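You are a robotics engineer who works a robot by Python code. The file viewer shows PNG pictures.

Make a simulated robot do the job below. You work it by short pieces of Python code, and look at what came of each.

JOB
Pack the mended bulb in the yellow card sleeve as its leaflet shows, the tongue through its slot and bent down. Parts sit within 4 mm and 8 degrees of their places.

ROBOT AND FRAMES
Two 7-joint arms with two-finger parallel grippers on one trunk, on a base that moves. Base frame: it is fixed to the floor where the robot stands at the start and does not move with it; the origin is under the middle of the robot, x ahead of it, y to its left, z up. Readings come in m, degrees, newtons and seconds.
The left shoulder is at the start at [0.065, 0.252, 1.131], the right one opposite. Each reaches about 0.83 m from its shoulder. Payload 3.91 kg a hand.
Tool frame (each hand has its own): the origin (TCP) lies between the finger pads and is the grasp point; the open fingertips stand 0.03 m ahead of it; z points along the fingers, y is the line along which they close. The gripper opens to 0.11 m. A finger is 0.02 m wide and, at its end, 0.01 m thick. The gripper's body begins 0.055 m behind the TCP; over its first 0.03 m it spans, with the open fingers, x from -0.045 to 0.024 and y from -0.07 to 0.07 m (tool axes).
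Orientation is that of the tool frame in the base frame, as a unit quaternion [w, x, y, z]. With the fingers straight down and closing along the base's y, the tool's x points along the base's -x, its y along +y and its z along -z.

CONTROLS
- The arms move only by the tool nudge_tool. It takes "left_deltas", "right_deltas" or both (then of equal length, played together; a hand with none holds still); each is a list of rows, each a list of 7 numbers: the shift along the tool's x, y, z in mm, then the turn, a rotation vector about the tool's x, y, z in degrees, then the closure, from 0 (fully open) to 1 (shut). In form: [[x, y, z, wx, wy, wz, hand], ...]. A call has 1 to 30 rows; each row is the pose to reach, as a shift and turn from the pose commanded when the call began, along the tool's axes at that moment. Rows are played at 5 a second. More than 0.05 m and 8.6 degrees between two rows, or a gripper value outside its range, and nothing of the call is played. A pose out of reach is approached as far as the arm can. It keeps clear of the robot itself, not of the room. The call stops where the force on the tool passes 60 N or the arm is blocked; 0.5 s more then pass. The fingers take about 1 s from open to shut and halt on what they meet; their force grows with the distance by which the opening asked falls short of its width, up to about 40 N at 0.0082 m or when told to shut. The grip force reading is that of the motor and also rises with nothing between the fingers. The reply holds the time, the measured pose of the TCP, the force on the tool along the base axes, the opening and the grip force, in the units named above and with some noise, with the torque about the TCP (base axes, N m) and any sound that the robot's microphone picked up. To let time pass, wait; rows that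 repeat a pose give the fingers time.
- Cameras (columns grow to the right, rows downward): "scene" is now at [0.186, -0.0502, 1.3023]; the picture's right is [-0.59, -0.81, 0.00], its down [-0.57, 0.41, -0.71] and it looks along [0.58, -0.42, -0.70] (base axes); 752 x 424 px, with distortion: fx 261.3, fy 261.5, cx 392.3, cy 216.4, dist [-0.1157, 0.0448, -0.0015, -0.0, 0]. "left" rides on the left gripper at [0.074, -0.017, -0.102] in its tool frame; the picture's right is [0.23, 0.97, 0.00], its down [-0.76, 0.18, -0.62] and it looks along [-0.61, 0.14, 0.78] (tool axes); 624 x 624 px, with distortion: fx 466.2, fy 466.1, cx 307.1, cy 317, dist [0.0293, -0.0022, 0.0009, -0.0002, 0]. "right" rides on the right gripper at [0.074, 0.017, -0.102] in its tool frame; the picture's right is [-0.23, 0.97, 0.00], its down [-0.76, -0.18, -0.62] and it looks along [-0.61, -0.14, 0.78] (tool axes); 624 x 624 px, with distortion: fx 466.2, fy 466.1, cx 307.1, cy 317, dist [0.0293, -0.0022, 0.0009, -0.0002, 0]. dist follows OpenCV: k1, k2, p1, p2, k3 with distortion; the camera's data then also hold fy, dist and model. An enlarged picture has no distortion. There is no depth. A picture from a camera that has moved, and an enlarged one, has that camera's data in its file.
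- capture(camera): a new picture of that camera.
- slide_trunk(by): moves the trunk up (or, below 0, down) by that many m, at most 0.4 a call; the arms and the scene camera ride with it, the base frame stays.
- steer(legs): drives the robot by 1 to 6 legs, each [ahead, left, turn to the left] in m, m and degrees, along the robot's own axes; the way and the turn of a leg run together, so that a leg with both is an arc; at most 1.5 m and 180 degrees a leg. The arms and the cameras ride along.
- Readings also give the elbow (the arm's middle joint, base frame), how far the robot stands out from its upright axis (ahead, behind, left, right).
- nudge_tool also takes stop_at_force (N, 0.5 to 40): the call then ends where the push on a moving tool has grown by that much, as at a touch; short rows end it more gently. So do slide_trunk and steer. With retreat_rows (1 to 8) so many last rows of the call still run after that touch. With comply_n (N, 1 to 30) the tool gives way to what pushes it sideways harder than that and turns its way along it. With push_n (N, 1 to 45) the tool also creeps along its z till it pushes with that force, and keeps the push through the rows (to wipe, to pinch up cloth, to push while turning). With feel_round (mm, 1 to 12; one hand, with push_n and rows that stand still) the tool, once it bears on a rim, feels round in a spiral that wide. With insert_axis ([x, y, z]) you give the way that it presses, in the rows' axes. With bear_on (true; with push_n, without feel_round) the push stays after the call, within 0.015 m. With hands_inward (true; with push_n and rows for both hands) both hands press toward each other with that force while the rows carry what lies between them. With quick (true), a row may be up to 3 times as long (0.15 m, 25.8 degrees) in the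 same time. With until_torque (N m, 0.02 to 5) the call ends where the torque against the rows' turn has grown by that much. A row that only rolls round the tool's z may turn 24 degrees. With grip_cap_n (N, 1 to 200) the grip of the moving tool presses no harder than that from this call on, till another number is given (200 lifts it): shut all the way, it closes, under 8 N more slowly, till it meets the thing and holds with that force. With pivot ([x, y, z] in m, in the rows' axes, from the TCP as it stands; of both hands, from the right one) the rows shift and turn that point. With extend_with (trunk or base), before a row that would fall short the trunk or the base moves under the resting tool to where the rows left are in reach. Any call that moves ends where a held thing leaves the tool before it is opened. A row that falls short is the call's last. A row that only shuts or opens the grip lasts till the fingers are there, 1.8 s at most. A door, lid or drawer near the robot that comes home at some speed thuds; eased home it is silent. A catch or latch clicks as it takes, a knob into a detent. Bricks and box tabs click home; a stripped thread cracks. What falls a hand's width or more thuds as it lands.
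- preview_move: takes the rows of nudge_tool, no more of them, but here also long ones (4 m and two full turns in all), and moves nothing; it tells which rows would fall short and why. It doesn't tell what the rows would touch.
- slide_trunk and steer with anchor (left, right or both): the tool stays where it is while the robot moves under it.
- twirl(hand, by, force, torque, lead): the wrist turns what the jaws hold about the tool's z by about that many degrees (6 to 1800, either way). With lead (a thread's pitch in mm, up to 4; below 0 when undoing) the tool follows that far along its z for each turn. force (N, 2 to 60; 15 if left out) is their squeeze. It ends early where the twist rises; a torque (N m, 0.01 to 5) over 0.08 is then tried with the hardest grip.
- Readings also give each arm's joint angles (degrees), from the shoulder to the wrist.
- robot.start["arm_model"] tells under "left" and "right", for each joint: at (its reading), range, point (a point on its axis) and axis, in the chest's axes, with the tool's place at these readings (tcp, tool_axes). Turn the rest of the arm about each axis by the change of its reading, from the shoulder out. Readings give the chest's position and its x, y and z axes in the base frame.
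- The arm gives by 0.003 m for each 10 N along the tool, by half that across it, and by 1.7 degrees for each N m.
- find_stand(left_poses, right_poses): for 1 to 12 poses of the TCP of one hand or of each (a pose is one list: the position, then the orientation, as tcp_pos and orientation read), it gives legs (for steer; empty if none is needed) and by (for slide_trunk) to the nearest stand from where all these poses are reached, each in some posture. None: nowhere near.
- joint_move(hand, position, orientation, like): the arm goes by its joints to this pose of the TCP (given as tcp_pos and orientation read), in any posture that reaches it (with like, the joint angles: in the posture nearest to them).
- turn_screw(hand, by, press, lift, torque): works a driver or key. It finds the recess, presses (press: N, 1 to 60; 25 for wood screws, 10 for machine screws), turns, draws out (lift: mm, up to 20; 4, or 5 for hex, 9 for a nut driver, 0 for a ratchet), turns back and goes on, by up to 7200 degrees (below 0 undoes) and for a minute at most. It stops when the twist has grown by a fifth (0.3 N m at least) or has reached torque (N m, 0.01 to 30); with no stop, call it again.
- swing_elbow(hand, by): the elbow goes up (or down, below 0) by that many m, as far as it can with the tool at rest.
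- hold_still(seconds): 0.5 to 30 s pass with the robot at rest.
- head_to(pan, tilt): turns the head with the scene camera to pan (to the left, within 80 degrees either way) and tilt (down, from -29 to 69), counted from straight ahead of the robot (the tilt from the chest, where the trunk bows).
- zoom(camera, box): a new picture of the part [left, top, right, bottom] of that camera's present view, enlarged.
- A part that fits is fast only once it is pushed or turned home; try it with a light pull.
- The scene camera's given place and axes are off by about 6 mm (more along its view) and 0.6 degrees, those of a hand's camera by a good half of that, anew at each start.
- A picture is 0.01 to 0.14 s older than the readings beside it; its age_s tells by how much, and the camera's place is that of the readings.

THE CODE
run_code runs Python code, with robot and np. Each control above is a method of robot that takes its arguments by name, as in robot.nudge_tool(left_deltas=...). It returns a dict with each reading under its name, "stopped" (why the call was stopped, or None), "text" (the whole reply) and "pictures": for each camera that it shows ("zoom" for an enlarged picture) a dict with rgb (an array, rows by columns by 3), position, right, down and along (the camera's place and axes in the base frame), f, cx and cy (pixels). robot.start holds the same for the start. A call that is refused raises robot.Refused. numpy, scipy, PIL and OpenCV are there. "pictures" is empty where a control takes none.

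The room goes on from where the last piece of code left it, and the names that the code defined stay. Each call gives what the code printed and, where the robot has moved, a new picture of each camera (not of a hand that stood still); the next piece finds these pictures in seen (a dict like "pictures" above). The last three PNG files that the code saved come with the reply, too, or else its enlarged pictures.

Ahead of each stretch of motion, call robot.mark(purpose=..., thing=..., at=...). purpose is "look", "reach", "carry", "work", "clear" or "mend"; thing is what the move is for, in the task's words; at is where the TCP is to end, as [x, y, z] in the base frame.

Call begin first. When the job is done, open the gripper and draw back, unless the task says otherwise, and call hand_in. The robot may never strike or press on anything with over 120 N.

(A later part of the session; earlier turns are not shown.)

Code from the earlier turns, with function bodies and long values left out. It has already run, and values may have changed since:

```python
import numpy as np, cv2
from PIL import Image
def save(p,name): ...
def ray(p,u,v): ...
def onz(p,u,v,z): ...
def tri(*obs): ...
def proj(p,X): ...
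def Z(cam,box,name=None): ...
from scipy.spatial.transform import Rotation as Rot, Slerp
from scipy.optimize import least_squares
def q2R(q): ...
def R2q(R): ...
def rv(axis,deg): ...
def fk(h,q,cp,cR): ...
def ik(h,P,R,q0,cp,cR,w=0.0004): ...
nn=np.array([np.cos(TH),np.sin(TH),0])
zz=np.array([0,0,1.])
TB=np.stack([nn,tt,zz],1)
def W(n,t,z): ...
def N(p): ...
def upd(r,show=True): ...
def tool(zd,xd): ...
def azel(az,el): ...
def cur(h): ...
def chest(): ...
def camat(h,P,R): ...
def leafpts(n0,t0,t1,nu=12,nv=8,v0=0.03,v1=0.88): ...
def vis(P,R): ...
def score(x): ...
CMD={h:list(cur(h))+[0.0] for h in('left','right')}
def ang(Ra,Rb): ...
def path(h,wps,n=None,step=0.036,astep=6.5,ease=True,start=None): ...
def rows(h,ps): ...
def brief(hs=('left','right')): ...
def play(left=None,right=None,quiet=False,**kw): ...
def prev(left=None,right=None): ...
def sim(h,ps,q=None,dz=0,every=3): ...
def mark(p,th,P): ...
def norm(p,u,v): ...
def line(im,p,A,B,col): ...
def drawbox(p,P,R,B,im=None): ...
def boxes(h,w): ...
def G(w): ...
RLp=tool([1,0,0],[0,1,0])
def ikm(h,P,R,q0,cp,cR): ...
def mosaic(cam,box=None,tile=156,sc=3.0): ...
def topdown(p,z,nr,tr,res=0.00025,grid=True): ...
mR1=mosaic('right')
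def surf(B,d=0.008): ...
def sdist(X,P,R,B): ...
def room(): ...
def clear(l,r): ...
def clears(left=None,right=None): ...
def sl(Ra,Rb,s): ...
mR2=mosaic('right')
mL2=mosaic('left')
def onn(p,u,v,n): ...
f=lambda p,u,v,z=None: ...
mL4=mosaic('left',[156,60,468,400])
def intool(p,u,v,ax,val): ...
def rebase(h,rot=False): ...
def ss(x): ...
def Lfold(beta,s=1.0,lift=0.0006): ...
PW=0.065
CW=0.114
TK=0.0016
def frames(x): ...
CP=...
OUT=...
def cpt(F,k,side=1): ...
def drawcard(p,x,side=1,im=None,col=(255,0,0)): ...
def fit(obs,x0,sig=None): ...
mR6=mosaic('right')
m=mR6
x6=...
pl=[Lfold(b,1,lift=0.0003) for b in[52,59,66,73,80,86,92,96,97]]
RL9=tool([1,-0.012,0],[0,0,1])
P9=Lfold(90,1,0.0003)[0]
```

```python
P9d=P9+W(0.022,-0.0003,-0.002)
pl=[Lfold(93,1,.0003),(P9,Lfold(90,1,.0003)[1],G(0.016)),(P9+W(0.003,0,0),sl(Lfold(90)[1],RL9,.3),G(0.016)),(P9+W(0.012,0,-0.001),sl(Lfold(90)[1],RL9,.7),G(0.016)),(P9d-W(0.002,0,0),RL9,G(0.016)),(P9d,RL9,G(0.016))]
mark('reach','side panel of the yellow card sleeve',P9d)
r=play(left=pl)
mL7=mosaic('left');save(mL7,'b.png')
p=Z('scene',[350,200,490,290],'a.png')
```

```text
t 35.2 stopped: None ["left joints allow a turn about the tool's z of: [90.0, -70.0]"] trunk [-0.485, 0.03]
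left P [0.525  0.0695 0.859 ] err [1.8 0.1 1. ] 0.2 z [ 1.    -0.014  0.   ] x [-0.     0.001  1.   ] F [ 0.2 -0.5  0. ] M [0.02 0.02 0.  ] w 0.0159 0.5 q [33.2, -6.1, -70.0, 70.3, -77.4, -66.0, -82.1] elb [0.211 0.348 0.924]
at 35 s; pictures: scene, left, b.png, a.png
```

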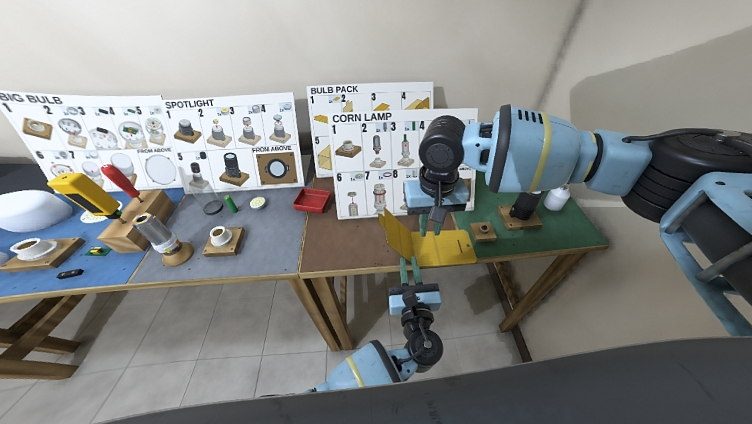

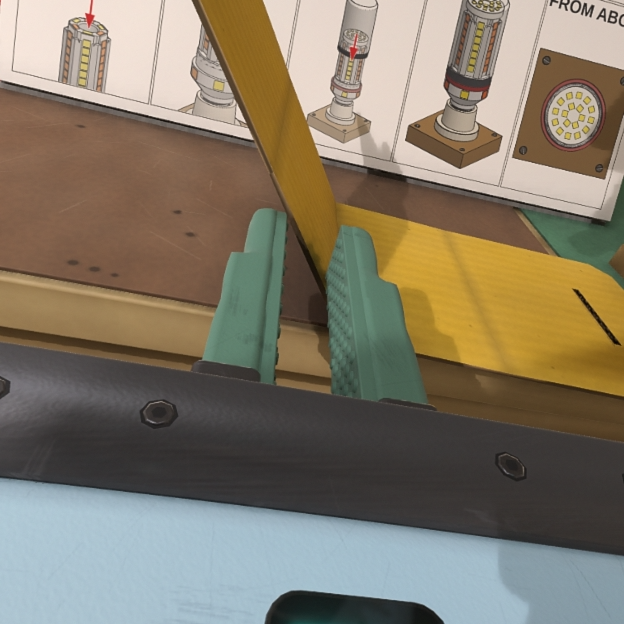

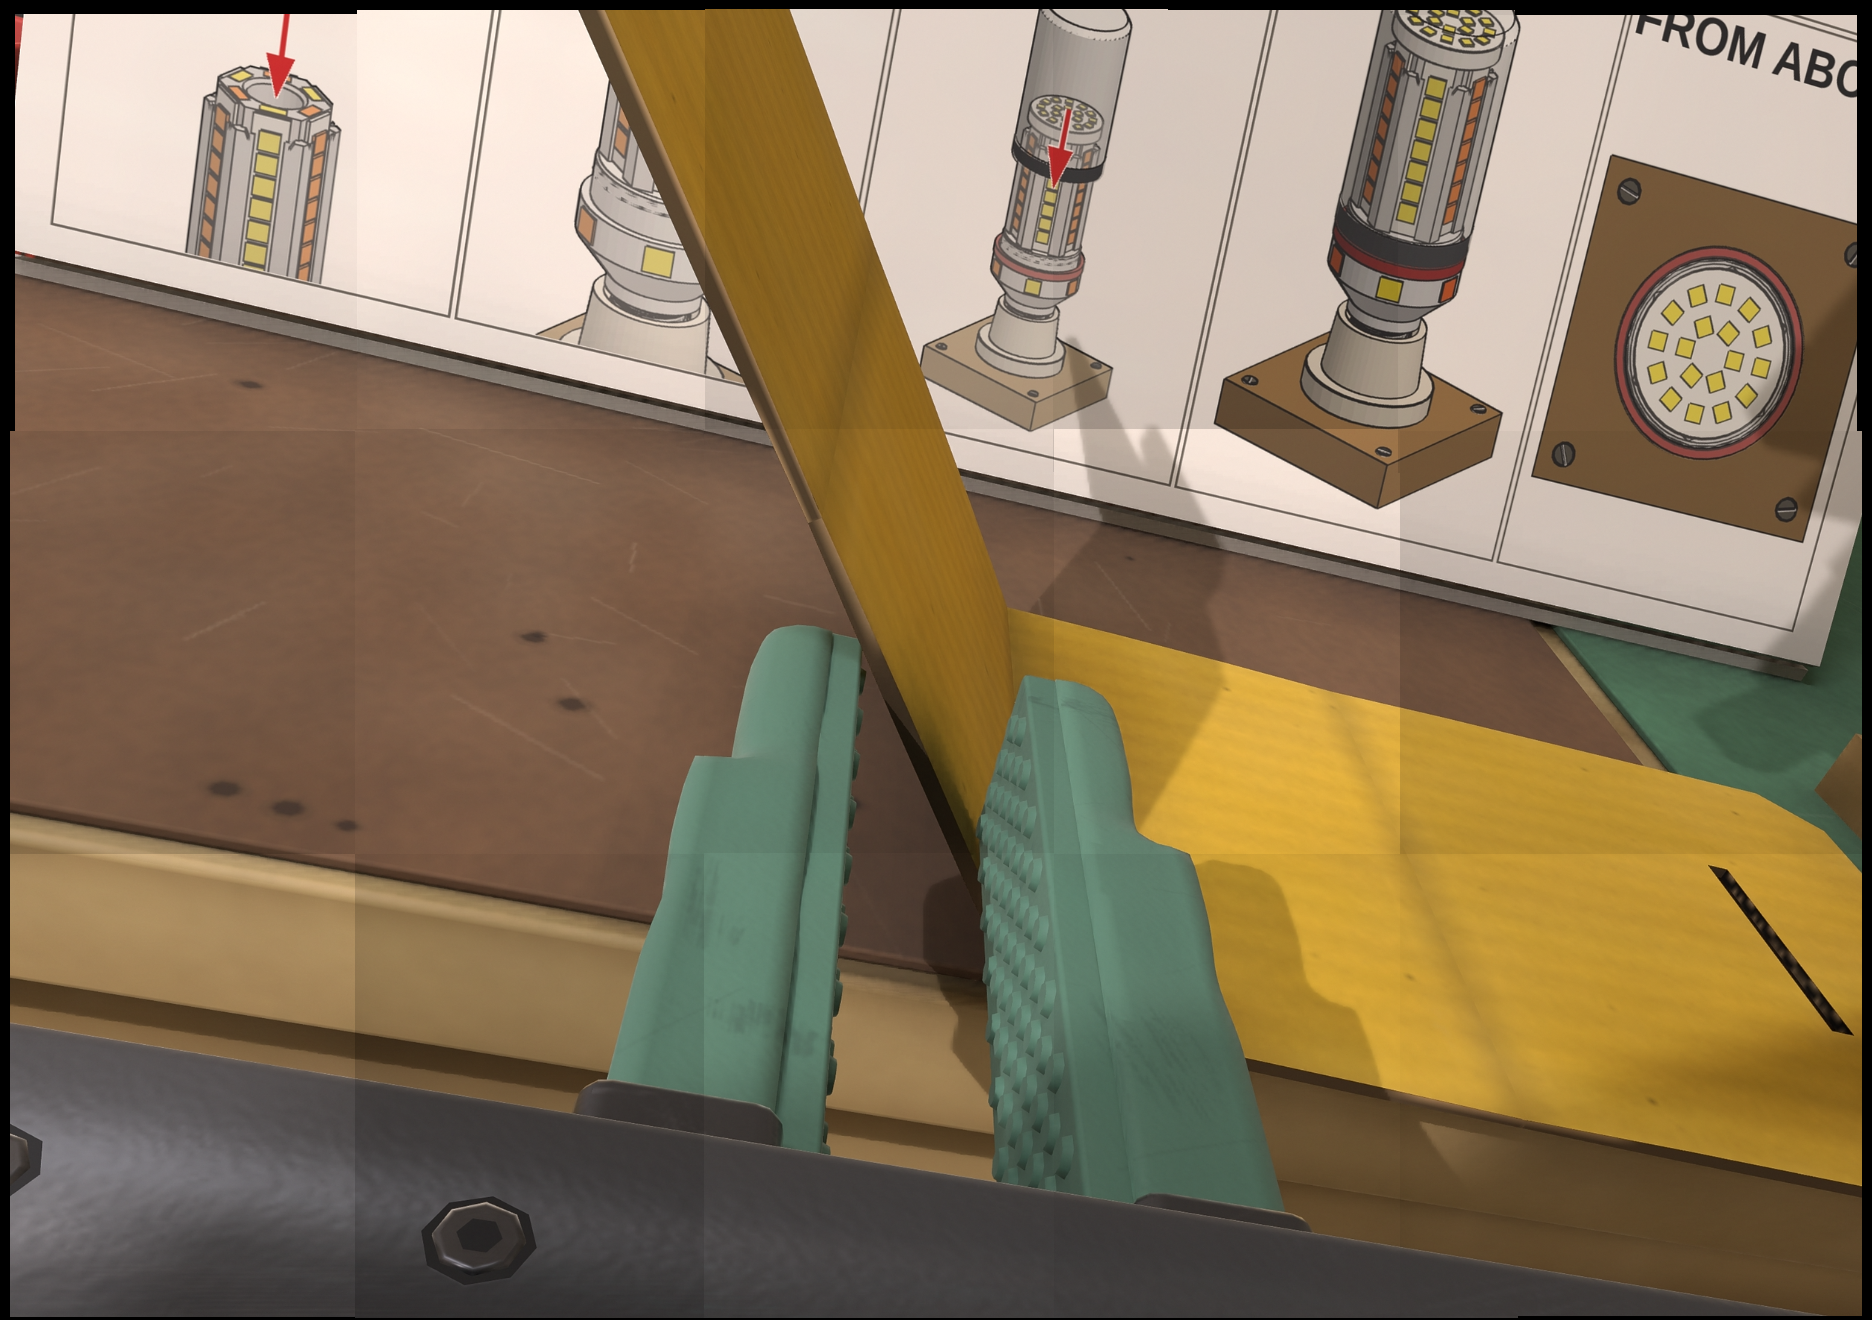

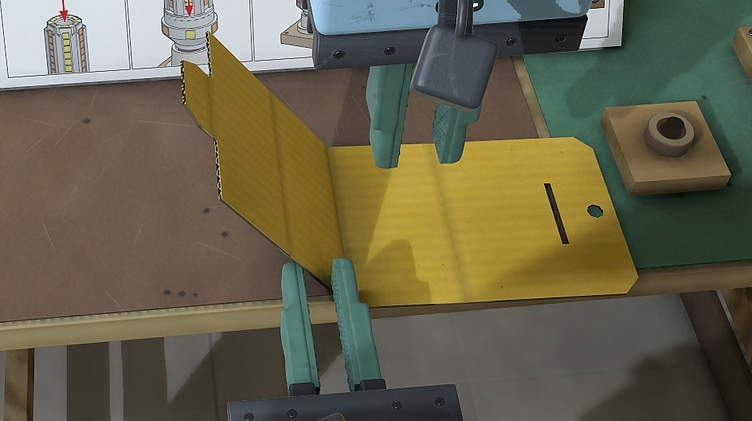

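```python
m=mL7
x7L=fit([(m,'c2b',(1007,609)),(m,'c1f',(820,519)),(m,'br',(1757,794)),(m,'br2',(1824,831)),(m,'s4',(1708,865.5)),(m,'s3',(1726,870)),(m,'s1',(1853,1035)),(m,'s2',(1833,1030.5)),(m,('c2f','fr'),(1247,1058)),(m,('c2f','fr'),(1860,1186)),(m,('c1f','af'),(596,11)),(m,('c1b','ab'),(789,10)),(m,('c2b','c1b'),(960,470)),(m,('c2f','c1f'),(978,868))],[0.555,0.055,0.823,0,0,0,57,0,0,0],sig=[.02,.02,.002,.5,.5,10,40,2,1,1])
mR7=mosaic('right');Image.fromarray(drawcard(mR7,x7L)[:1200]).save('a.png')
```

```text
fit [0.5476 0.0489 0.8278] [ 0.7 -0.1 -1.8 55.1 -0.3 -1.   0. ] res [ 1 -2  2  1  0  1  1  3  1 -1  2 -1  0  0 -2 -1  1  1 -1  2  2  4]
at 35 s; pictures: a.png
```

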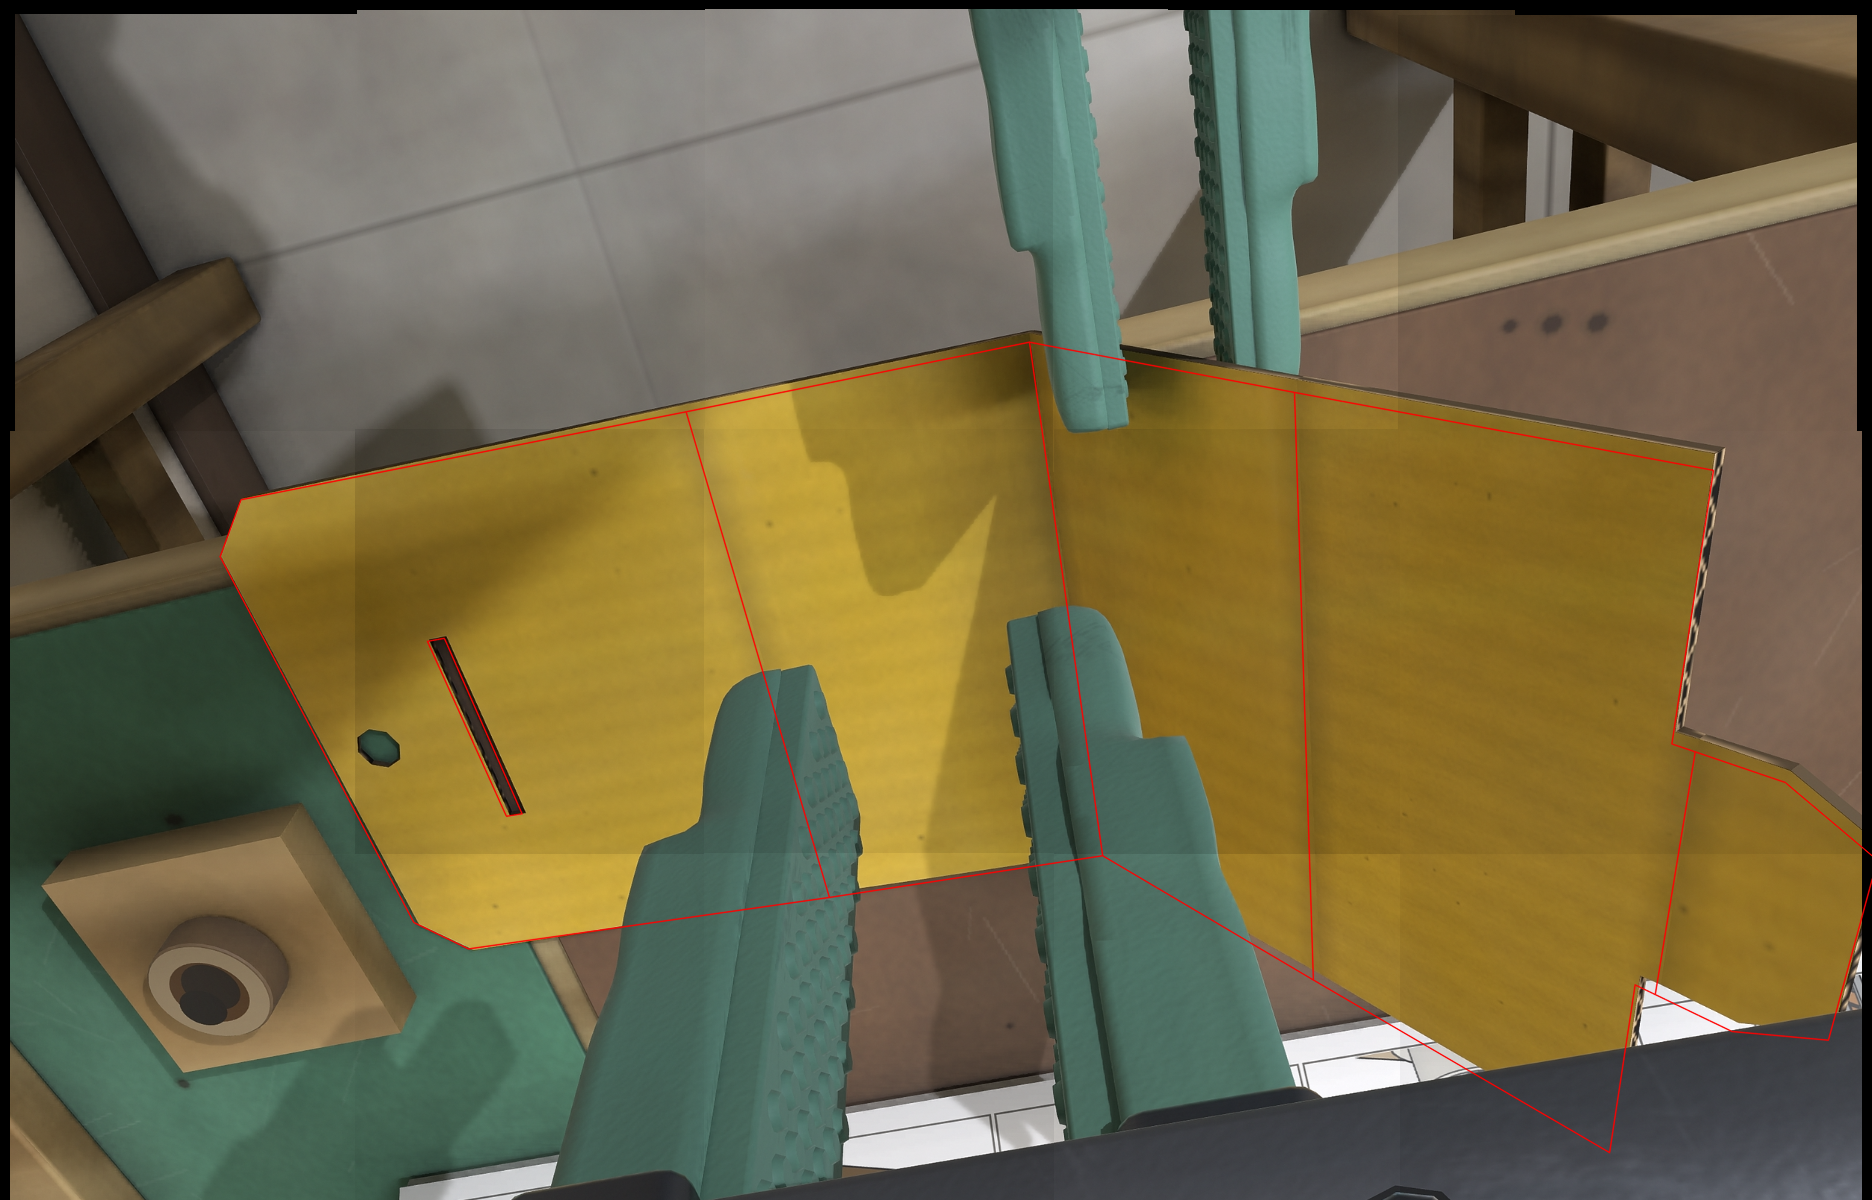

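```python
pS7=p
FX=[[(mR1,482,976),(mL7,1492,560)],[(mR1,836,943),(mL7,1175,487)],[(mR1,618,987),(mL7,1378,508)],[(mR1,999,947),(mL7,1031,431)],
[(mR1,624,1041),(mL7,1383,451)],[(mR1,785,1063),(mL7,1249,380),(mL4,472,583)],[(mR1,530,1112),(mL7,1479,409)],[(mR1,425.5,1098),(mL7,1563,454),(mL2,901,903)],[(mL7,1786,509),(mL2,865,1032),(mL4,379,931)],
[(mR1,1420,981),(mL7,657,262),(mL2,1069,219)],[(mR1,1038,1078),(mL7,1032,287)],[(mR1,1431,1036),(mL2,1106,226),(mL4,639,65),(pS7,190,14)],[(mL7,1055,188),(mL2,1082,534),(mL4,614,403)],
[(mL7,224,789),(mR7,1597,322),(pS7,167,292)],[(mL7,287,808),(mR7,1551,324),(pS7,182,293.5)],[(mL7,346,826),(mR7,1509,326),(pS7,196,294.5)],[(mR1,868,834),(mL7,1129,558),(mR7,1009,1026)],[(mL7,249,384),(pS7,87,121)],[(mL7,532,637),(pS7,206.5,210)]]
NT=6
def corr(p,e):
    B=np.stack([p['right'],p['down'],p['along']],1);U,_,Vt=np.linalg.svd(B);B=U@Vt
    B2=B@Rot.from_rotvec(np.radians(e[3:])).as_matrix();d=dict(p)
    d.update(position=np.array(p['position'])+B@e[:3]/1000,right=B2[:,0],down=B2[:,1],along=B2[:,2]);return d
def pj(p,X):
    D=X-p['position'];z=D@p['along'];return np.array([p['cx']+p['f']*(D@p['right'])/z,p['cy']+p['f']*(D@p['down'])/z]).T
def setdims(d):
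    global PW,CW,CP,AL
    PW,CW,DL,SC,A_=d;m=CW/2
    CP.update(c2b=('C',CW,0),c3f=('C',0,-PW),c3b=('C',CW,-PW),c1f=('B',0,PW),c1b=('B',CW,PW),af=('A',0,A_),ab=('A',CW,A_),trf=('A',m-.021,A_),trb=('A',m+.021,A_),tcf=('T',m-.021,0),tcb=('T',m+.021,0),tf2=('T',m-.021,.012),tb2=('T',m+.021,.012),tf=('T',m-.0148,.024),tb=('T',m+.0148,.024),
     fr=('D',0,-DL+.01),fr2=('D',.01,-DL),br2=('D',CW-.01,-DL),br=('D',CW,-DL+.01),s1=('D',m-.022,-SC-.0019),s2=('D',m-.022,-SC+.0019),s3=('D',m+.022,-SC-.0019),s4=('D',m+.022,-SC+.0019),hole=('D',m,-DL+.012))
m=mL7
O7=[(m,'c2b',(1007,609)),(m,'c1f',(820,519)),(m,'br',(1757,794)),(m,'br2',(1824,831)),(m,'s4',(1708,865.5)),(m,'s3',(1726,870)),(m,'s1',(1853,1035)),(m,'s2',(1833,1030.5)),(m,('c2f','fr'),(1247,1058)),(m,('c2f','fr'),(1860,1186)),(m,('c1f','af'),(596,11)),(m,('c1b','ab'),(789,10)),(m,('c2b','c1b'),(960,470))]
m=mR7
O7+=[(m,'c2f',(1031,333)),(m,'fr',(241,499)),(m,'fr2',(221,557)),(m,'br2',(419,924)),(m,'br',(472,949)),(m,'s1',(430,640)),(m,'s2',(447,636)),(m,'s3',(510,815)),(m,'s4',(526,813)),(m,'af',(1716,454)),(m,'trf',(1674,734)),(m,'tf2',(1791,771)),(m,'trb',(1639,976)),(m,('c2b','c3b'),(1025,864))]
m=pS7
O7+=[(m,'c2b',(328,147)),(m,'br',(573,137.5)),(m,'br2',(592.5,148)),(m,'fr2',(638,277.5)),(m,'fr',(627,293)),(m,'hole',(595,211)),(m,'af',(222,198)),(m,'ab',(210,33))]
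m=mR1
O1=[(m,'fr',(147,278.5)),(m,'fr2',(127.5,356)),(m,('fr','c2f'),(1118,10)),(m,('br','c2b'),(462,845)),(m,('c1b','ab'),(1860,556)),(m,'s1',(382.5,456.5)),(m,'s2',(402.5,451.5)),(m,'s3',(488,678)),(m,'s4',(505.5,674.5)),(m,'hole',(330,598))]
m=mR2
O1+=[(m,('c3f','c3b'),(375,60)),(m,('c3f','c3b'),(585,580)),(m,('c2f','c2b'),(1163,20)),(m,('c2f','c2b'),(1232,700)),(m,'s3',(150,894)),(m,'s4',(178,888)),(m,'br',(140,1121)),(m,'br2',(33,1084)),(m,('fr','c3f'),(15,75)),(m,('c1b','c2b'),(1860,803))]
FO=[(mR2,(743,680),1,-.01685),(mR2,(1079,607),1,.01685),(mR2,(797,830),-1,-.01685),(mR1,(412,754),1,-.055),(mR1,(483,893),-1,-.055),(mR1,(1464,522),1,.055),(mR1,(1462,695),-1,.055),(mL2,(810,628),1,-.0135),(mL2,(1075,687),1,.0135),(mL2,(1025,835),-1,.0135),(mL7,(861,640),1,-.008),(mL7,(1024,676),1,.008)]
VW=[mR1,mR2,mR7,mL2,mL4,mL7,pS7];pS7['cam']='scene'
def resid(obs,F,C):
    o=[]
    for p,k,uv in obs:
        c=C[id(p)]
        if isinstance(k,str): o+=list(pj(c,cpt(F,k))-uv)
        else:
            a,b=pj(c,cpt(F,k[0])),pj(c,cpt(F,k[1]));d=(b-a)/np.linalg.norm(b-a);o.append(d[0]*(uv[1]-a[1])-d[1]*(uv[0]-a[0]))
    return o
X0=np.array([tri(*f_)[0] for f_ in FX])
def ba(v,show=False):
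    E=dict(left=v[:6],right=v[6:12],scene=v[12:18]);setdims(v[18:23]/1000);pv=v[32:32+42].reshape(7,6);X=v[74:].reshape(-1,3)/1000
    C={id(p):corr(p,E[p['cam']]+pv[i]) for i,p in enumerate(VW)}
    o1=resid(O1,frames([v[23]/1e3,v[24]/1e3,.8229,0,0,v[25],0,0,0,0]),C);o7=resid(O7,frames([v[26]/1e3,v[27]/1e3,.8229,0,0,v[28],v[29],v[30],0,0]),C)
    of=[]
    for f_,x in zip(FX,X):
        for p,a,b in f_: of+=list(pj(C[id(p)],x)-[a,b])
    og=[]
    for p,uv,sx,y in FO:
        P,R=p['tcp'];og+=list(pj(corr(p,E[p['cam']]),P+R@[sx*0.0095,y+np.sign(y)*v[31]/1e3,0.0295])-uv)
    if show: print(np.round(o1),np.round(o7),np.round(of),np.round(og),sep='\n')
    return np.r_[np.array(o1+o7+of)/1.2,np.array(og)/6,v[:12]/np.tile([3,3,4,.3,.3,.3],2),v[12:18]/[5,5,9,.5,.5,.5],(pv/[.25,.25,.25,.06,.06,.06]).ravel(),(X[-NT:,2]-0.8225)/0.001]
v0=np.r_[np.zeros(18),65,114,101.2,65.4,64.3,574,68,6.6,548,49,-1.8,55,0,.5,np.zeros(42),X0.ravel()*1000]
s=least_squares(ba,v0,max_nfev=15);v=s.x;ba(v,True)
print(v[:6],v[6:12],v[12:18],v[18:32],sep='\n');print(N(v[74:].reshape(-1,3)[-NT:]))
EC=dict(left=v[:6].copy(),right=v[6:12].copy(),scene=v[12:18].copy())
print('edge',N(onz(corr(mR7,EC['right']),1855,205,.8225)),N(onz(corr(mR7,EC['right']),1855,188,.821)),N(onz(corr(mR1,EC['right']),50,54,.8225)))
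```

```text
[ 0. -1.  0. -1.  2. -2. -1.  0.  1.  0.  1. -1. -0. -0. -1.  0.  1. -4.
 -2.  1.  4. -1. -2. -1. -2.  0.  1.  1. -0. -0.  2.]
[-2.  6.  2.  2.  1. -0.  3.  0.  1.  0.  2.  0. -1. -2. -3. -2. -3.  2.
  0. -0.  5.  4.  3.  3. -1.  1. -2. -3.  2. -1.  2.  1.  1.  1.  2. -1.
  0. -1. -0.  1.  4.  1. -3. -3. -3. -2. -2. -1. -1. -0.  1. -1.  1. -0.
 -0.  0. -2.  0. -0. -0. -1.  1. -0. -3.]
[ 0.  0.  0.  0. -0. -0. -0. -0. -1. -0. -1. -0. -0. -0. -0. -0.  0.  0.
  0.  0.  0. -0.  1.  0.  0. -1. -0. -0. -0. -0.  0.  0. -0.  0. -0.  1.
 -1. -1.  0.  0. -1.  1.  1. -1.  2. -1. -1. -1.  1.  0.  1.  0. -1. -0.
  0. -0.  1. -1.  1.  1. -0. -0.  0.  1. -1. -0. -0. -1. -1. -1.  0.  0.
  0. -1. -0. -1. -0. -0.  0. -1. -0. -1. -1. -0.  0.  0.  1. -0.  1. -0.
 -0. -1.  1.  1.  0. -1.  1.  1.]
[ 10.   5.   1.   8.   7.   4. -15.  -7. -11.  -4.   4.  -6.   4.  -4.
  -4.   5.  -8.   4.  -8.   4.  16. -17.  10. -18.]
[-0.2208  2.2916  1.6088  0.4364 -0.1492 -0.4613]
[-1.3593  2.7875  0.7804  0.2134  0.2657  0.0511]
[-5.8394 -2.5758  7.3835  0.222   1.0226 -0.3074]
[ 65.8722 115.2042 101.1075  65.4463  64.6034 574.4484  67.4102   6.7624
 549.6879  49.2398  -1.8761  56.6151  -1.568    0.3155]
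[[571.5912 150.3999 819.379 ]
 [570.0256 142.2453 819.4177]
 [568.6425 134.6896 819.3821]
 [715.5962  12.9661 821.0219]
 [701.1405 193.2042 820.537 ]
 [624.5694 123.5394 820.6389]]
edge [0.5611 0.1932 0.8225] [0.5587 0.1936 0.821 ] [ 0.562  -0.0895  0.8225]
at 35 s; pictures: none, as the robot has not moved
```

```python
r=upd(robot.hold_still(seconds=1.0),False);brief()
def cc(p): 
    d=corr(p,EC[p['cam']]);return d
setdims(np.array([65.2,114.6,101.1,65.4,64.4])/1000)
cL,cR_=cc(mL7),cc(mR7)
x7=fit([({id(mL7):cL,id(mR7):cR_}[id(p)],k,uv) for p,k,uv in O7 if p is not pS7],[0.549,0.049,0.823,0,0,-2,56,0,0,0])
```

```text
left P [0.5249 0.0697 0.8589] err [1.6 0.2 0.9] 0.1 z [ 1.    -0.013  0.   ] x [0. 0. 1.] F [0.5 0.8 0.4] M [-0.01 -0.03  0.04] w 0.0159 0.6 q [33.1, -6.1, -70.0, 70.3, -77.3, -66.0, -82.2] elb [0.211 0.348 0.924]
right P [0.5471 0.0297 0.9939] err [-0.9 -0.3 -1.1] 0.3 z [-0.004 -0.003 -1.   ] x [-1.    -0.001  0.004] F [-0.2  0.6 -0.7] M [ 0.02 -0.02 -0.05] w 0.0189 0.0 q [102.3, 30.9, -95.5, 96.3, 87.8, -84.0, 66.3] elb [ 0.4   -0.239  1.22 ]
fit [0.5494 0.0492 0.8255] [ 0.9  0.  -1.7 54.6  0.1  0.4  0.6] res [ 2  1 -1 -3  1  1  3  3  1  0  2  0  0 -1 -2 -2  4  4 -2  1  2  1  4  4
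 -1  3 -2 -2 -1  0  0  2  0  2  0  0 -1  0 -2  0  3  0 -6 -3 -5 -2 -4 -1]
at 36 s; pictures: scene, left
```

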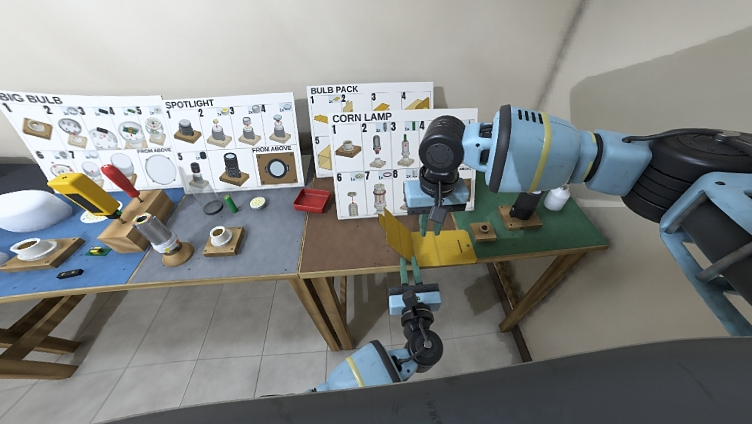

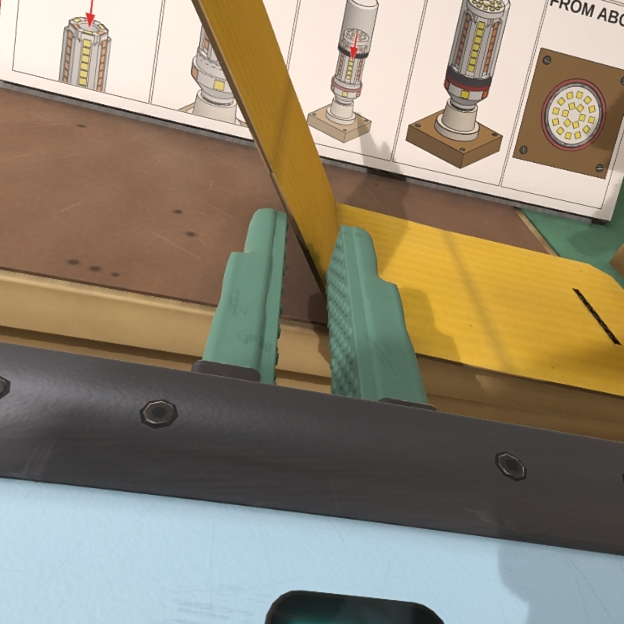

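```python
print([k for k in r.keys()]);print([l for l in r['text'].split('\n') if 'mean' in l])
rebase('left')
Rt=rv(zz,-1.7)@rv(nn,52)@RLp
Pt=W(0.525,0.0705,0.8505)
pl=path('left',[(Pt,Rt,G(0.02))],astep=7.5)
prev(pl)
mark('mend','side panel of the yellow card sleeve',Pt+W(0.02,0,0))
r=play(left=pl)
mL8=cc(mosaic('left'));mR8=cc(mosaic('right'))
x8=x7.copy();x8[2]=.823;x8[3]=0
Image.fromarray(drawcard(mR8,x8)[200:1200]).save('a.png');Image.fromarray(drawcard(mL8,x8)).save('b.png')
```

```text
['stopped', 'text', 'clock', 'left_tcp_pos', 'left_orientation', 'left_contact_force', 'left_mean force', 'left_moment', 'left_width', 'left_finger_force', 'left_joint angles', 'left_elbow', 'right_tcp_pos', 'right_orientation', 'right_contact_force', 'right_mean force', 'right_moment', 'right_width', 'right_finger_force', 'right_joint angles', 'right_elbow', 'trunk travel left (down, up)', 'robot x, y, heading', 'stands out', 'chest position', 'chest axes', 'head pan, tilt', 'pictures']
['left_mean force: [0.2, -0.08, 0.09]', 'right_mean force: [0.12, 0.11, -0.06]']
every row is in reach
t 37.9 stopped: None ["left joints allow a turn about the tool's z of: [130.0, -60.0]"] trunk [-0.485, 0.03]
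left P [0.5238 0.072  0.8481] err [-1.2  1.5 -2.4] 0.5 z [ 1.    -0.026  0.008] x [0.01  0.617 0.787] F [-0.3 -0.2  0. ] M [ 0.01 -0.02  0.02] w 0.0189 0.1 q [31.7, -6.5, -68.3, 68.3, -80.8, -63.7, -42.0] elb [0.201 0.34  0.92 ]
at 38 s; pictures: scene, left, a.png, b.png
```

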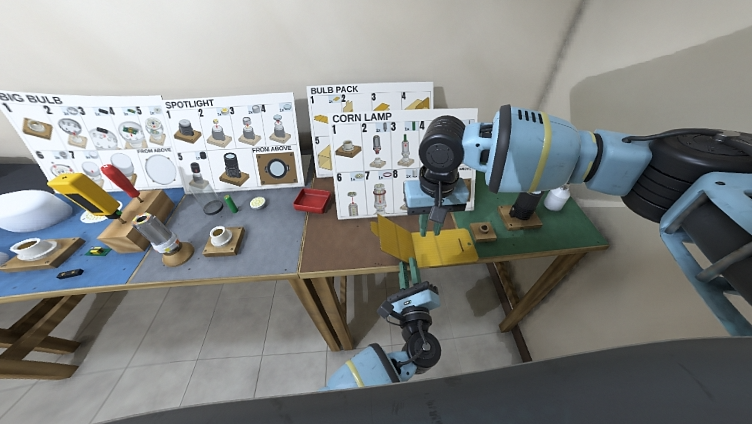

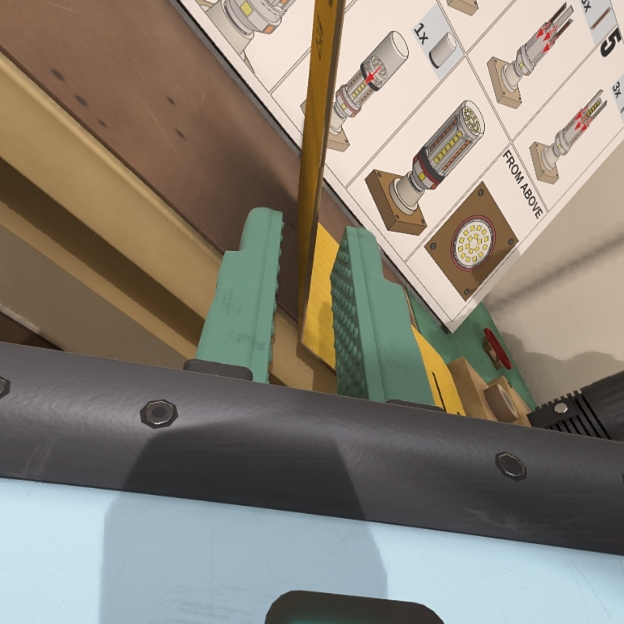

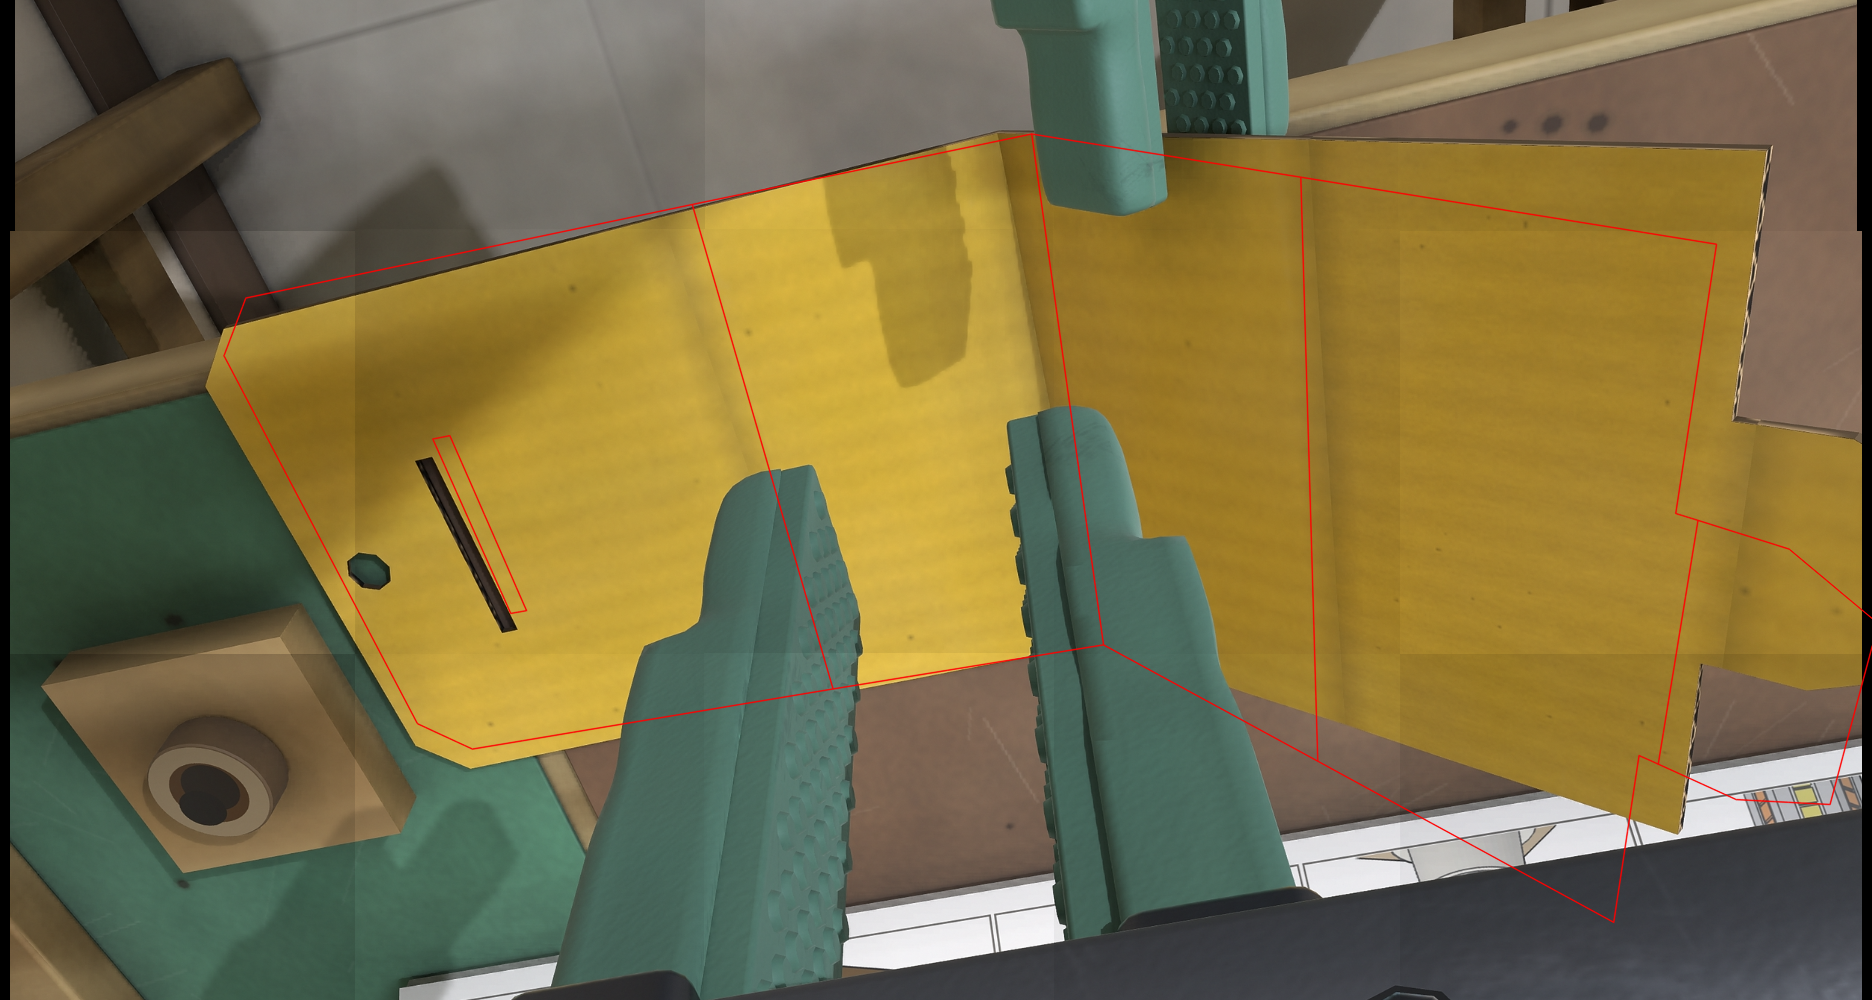

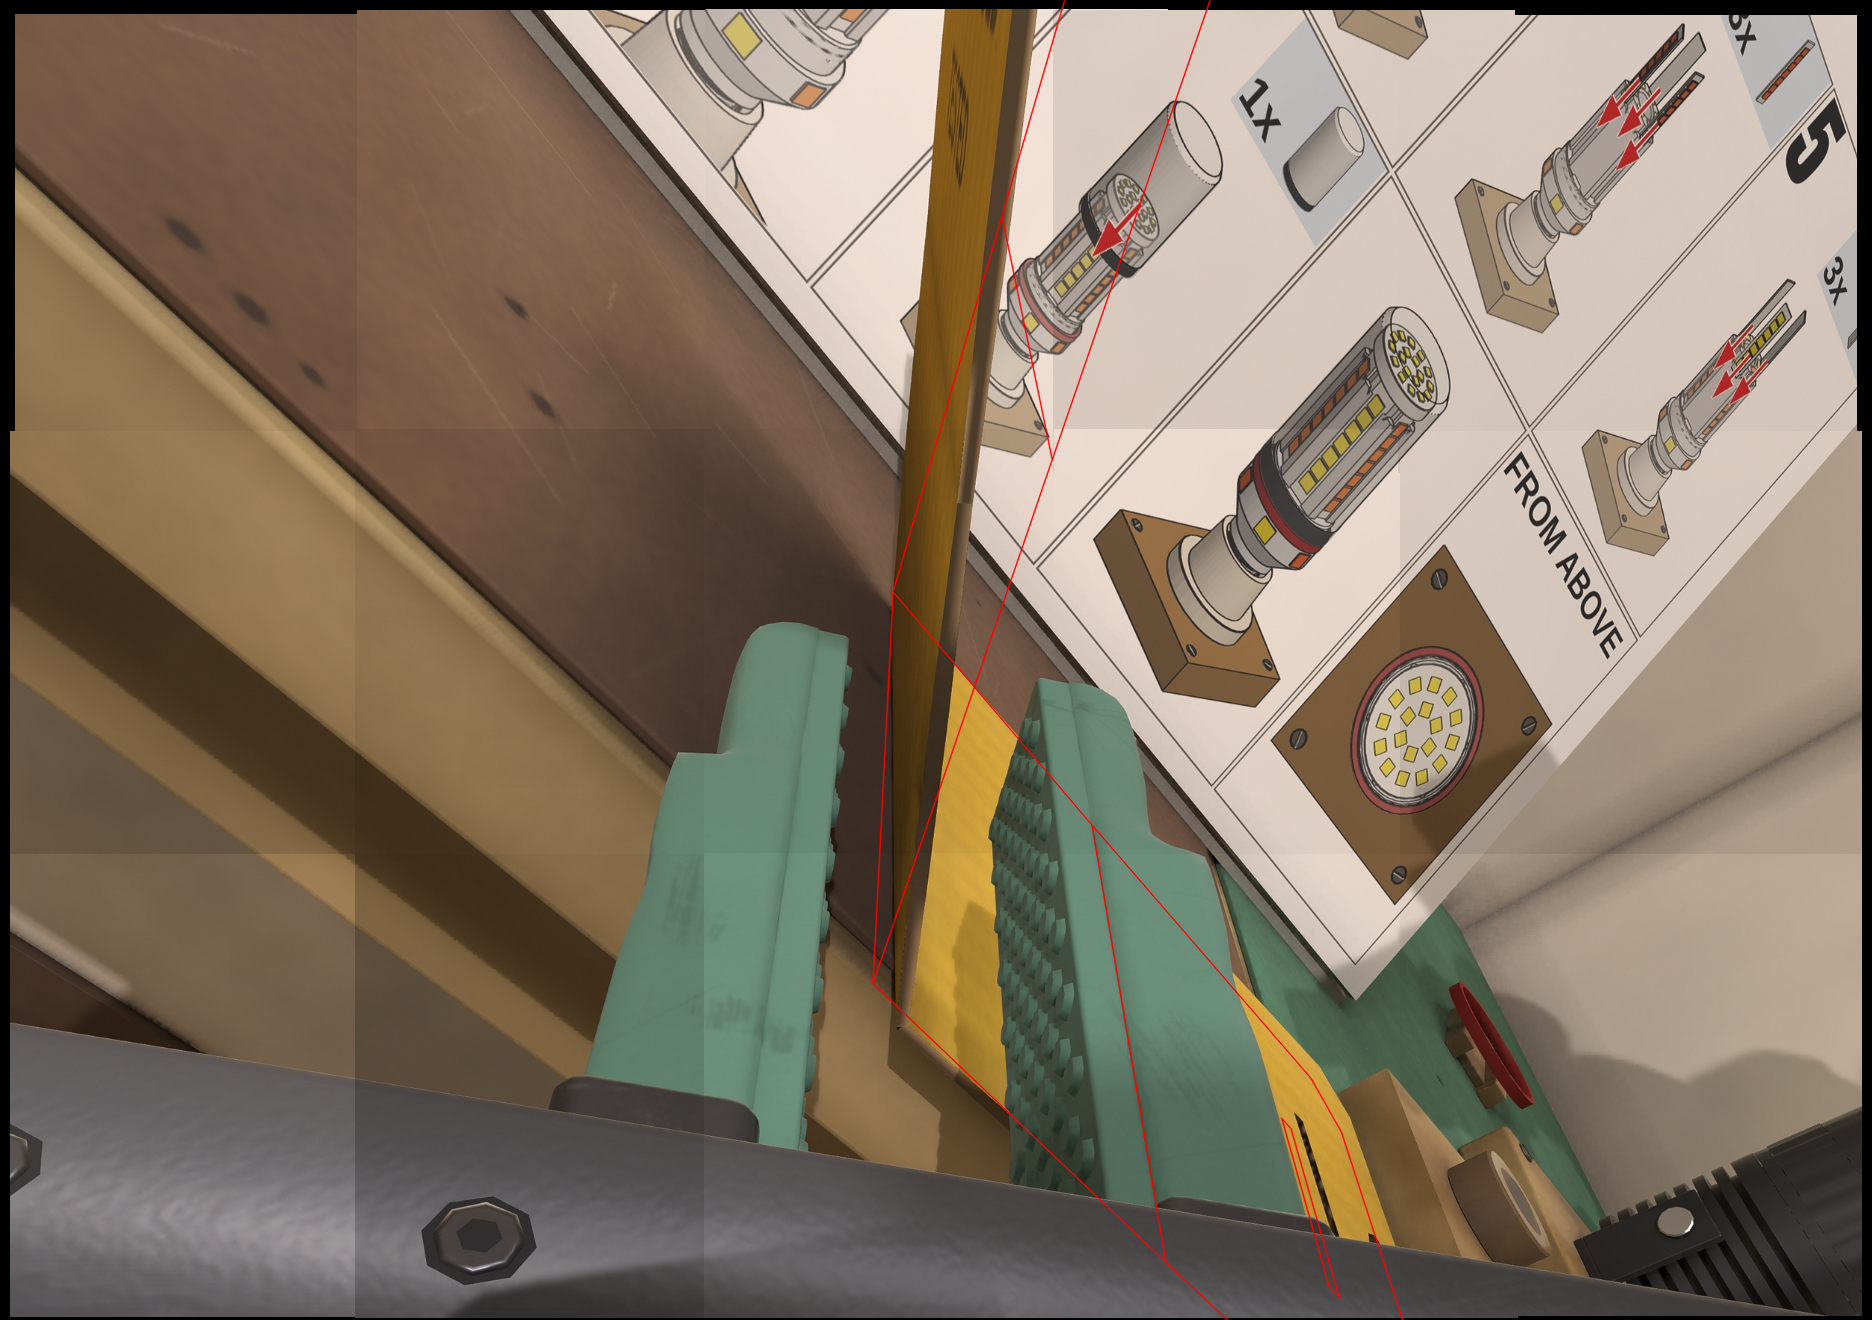

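```python
m=mR8
O=[(m,k,(u,v+200)) for k,(u,v) in dict(c2f=(998,133),fr=(223,329),fr2=(205,387),br2=(415,745),br=(470,768),s1=(415,461),s2=(433,457),s3=(502,632),s4=(517,629),af=(1766,150),trf=(1732,420),trb=(1699,664),ab=(1678,834)).items()]
m=mL8
O+=[(m,'c2f',(898,1028),-1),(m,'c1f',(972,503),1),(m,('c1f','af'),(1036,10),1),(m,('c1b','ab'),(946,10),-1),(m,('c2b','c3b'),(956,667),1),(m,('c3b','br'),(1236,974),1)]
x8=fit(O,x8)
```

```text
fit [0.5479 0.0428 0.8234] [-0.5  0.1  0.4 44.5  0.8  0.4  0.6] res [-2  1  0  0  0  0 -1  0  0  0  0  1 -1  1 -1  0 -1  0 -2 -1 -3 -3 -1 -3
 -2 -4 -3 -4  0 -6 -1 -1  2 -2]
at 38 s; pictures: none, as the robot has not moved
```

```python
CMD['left'][0]=cur('left')[0]+W(0.0006,-0.001,0.0013)
Rt=rv(zz,0.4)@rv(nn,47)@RLp
Pt=W(0.542,0.0667,0.8483)
pl=path('left',[(Pt,Rt,G(0.013))],n=4)+[(Pt,Rt,G(0.013)),(Pt,Rt,1.0)]
mark('reach','side panel of the yellow card sleeve',Pt)
r=play(left=pl,grip_cap_n=200)
mL9=cc(mosaic('left',[156,0,468,420]));mR9=cc(mosaic('right'))
Image.fromarray(drawcard(mR9,x8)[200:1200]).save('a.png');Image.fromarray(drawcard(mL9,x8)).save('b.png')
```

```text
t 39.6 stopped: None ["left joints allow a turn about the tool's z of: [140.0, -20.0]"] trunk [-0.485, 0.03]
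left P [0.5432 0.065  0.8474] err [ 1.2 -1.7 -0.9] 0.3 z [1.    0.009 0.004] x [-0.009  0.682  0.731] F [ 0.4 -0.3  0.3] M [-0.02  0.02  0.  ] w 0.0008 39.5 q [37.1, -8.6, -72.4, 62.5, -75.4, -67.8, -34.5] elb [0.228 0.334 0.938]
at 40 s; pictures: scene, left, a.png, b.png
```

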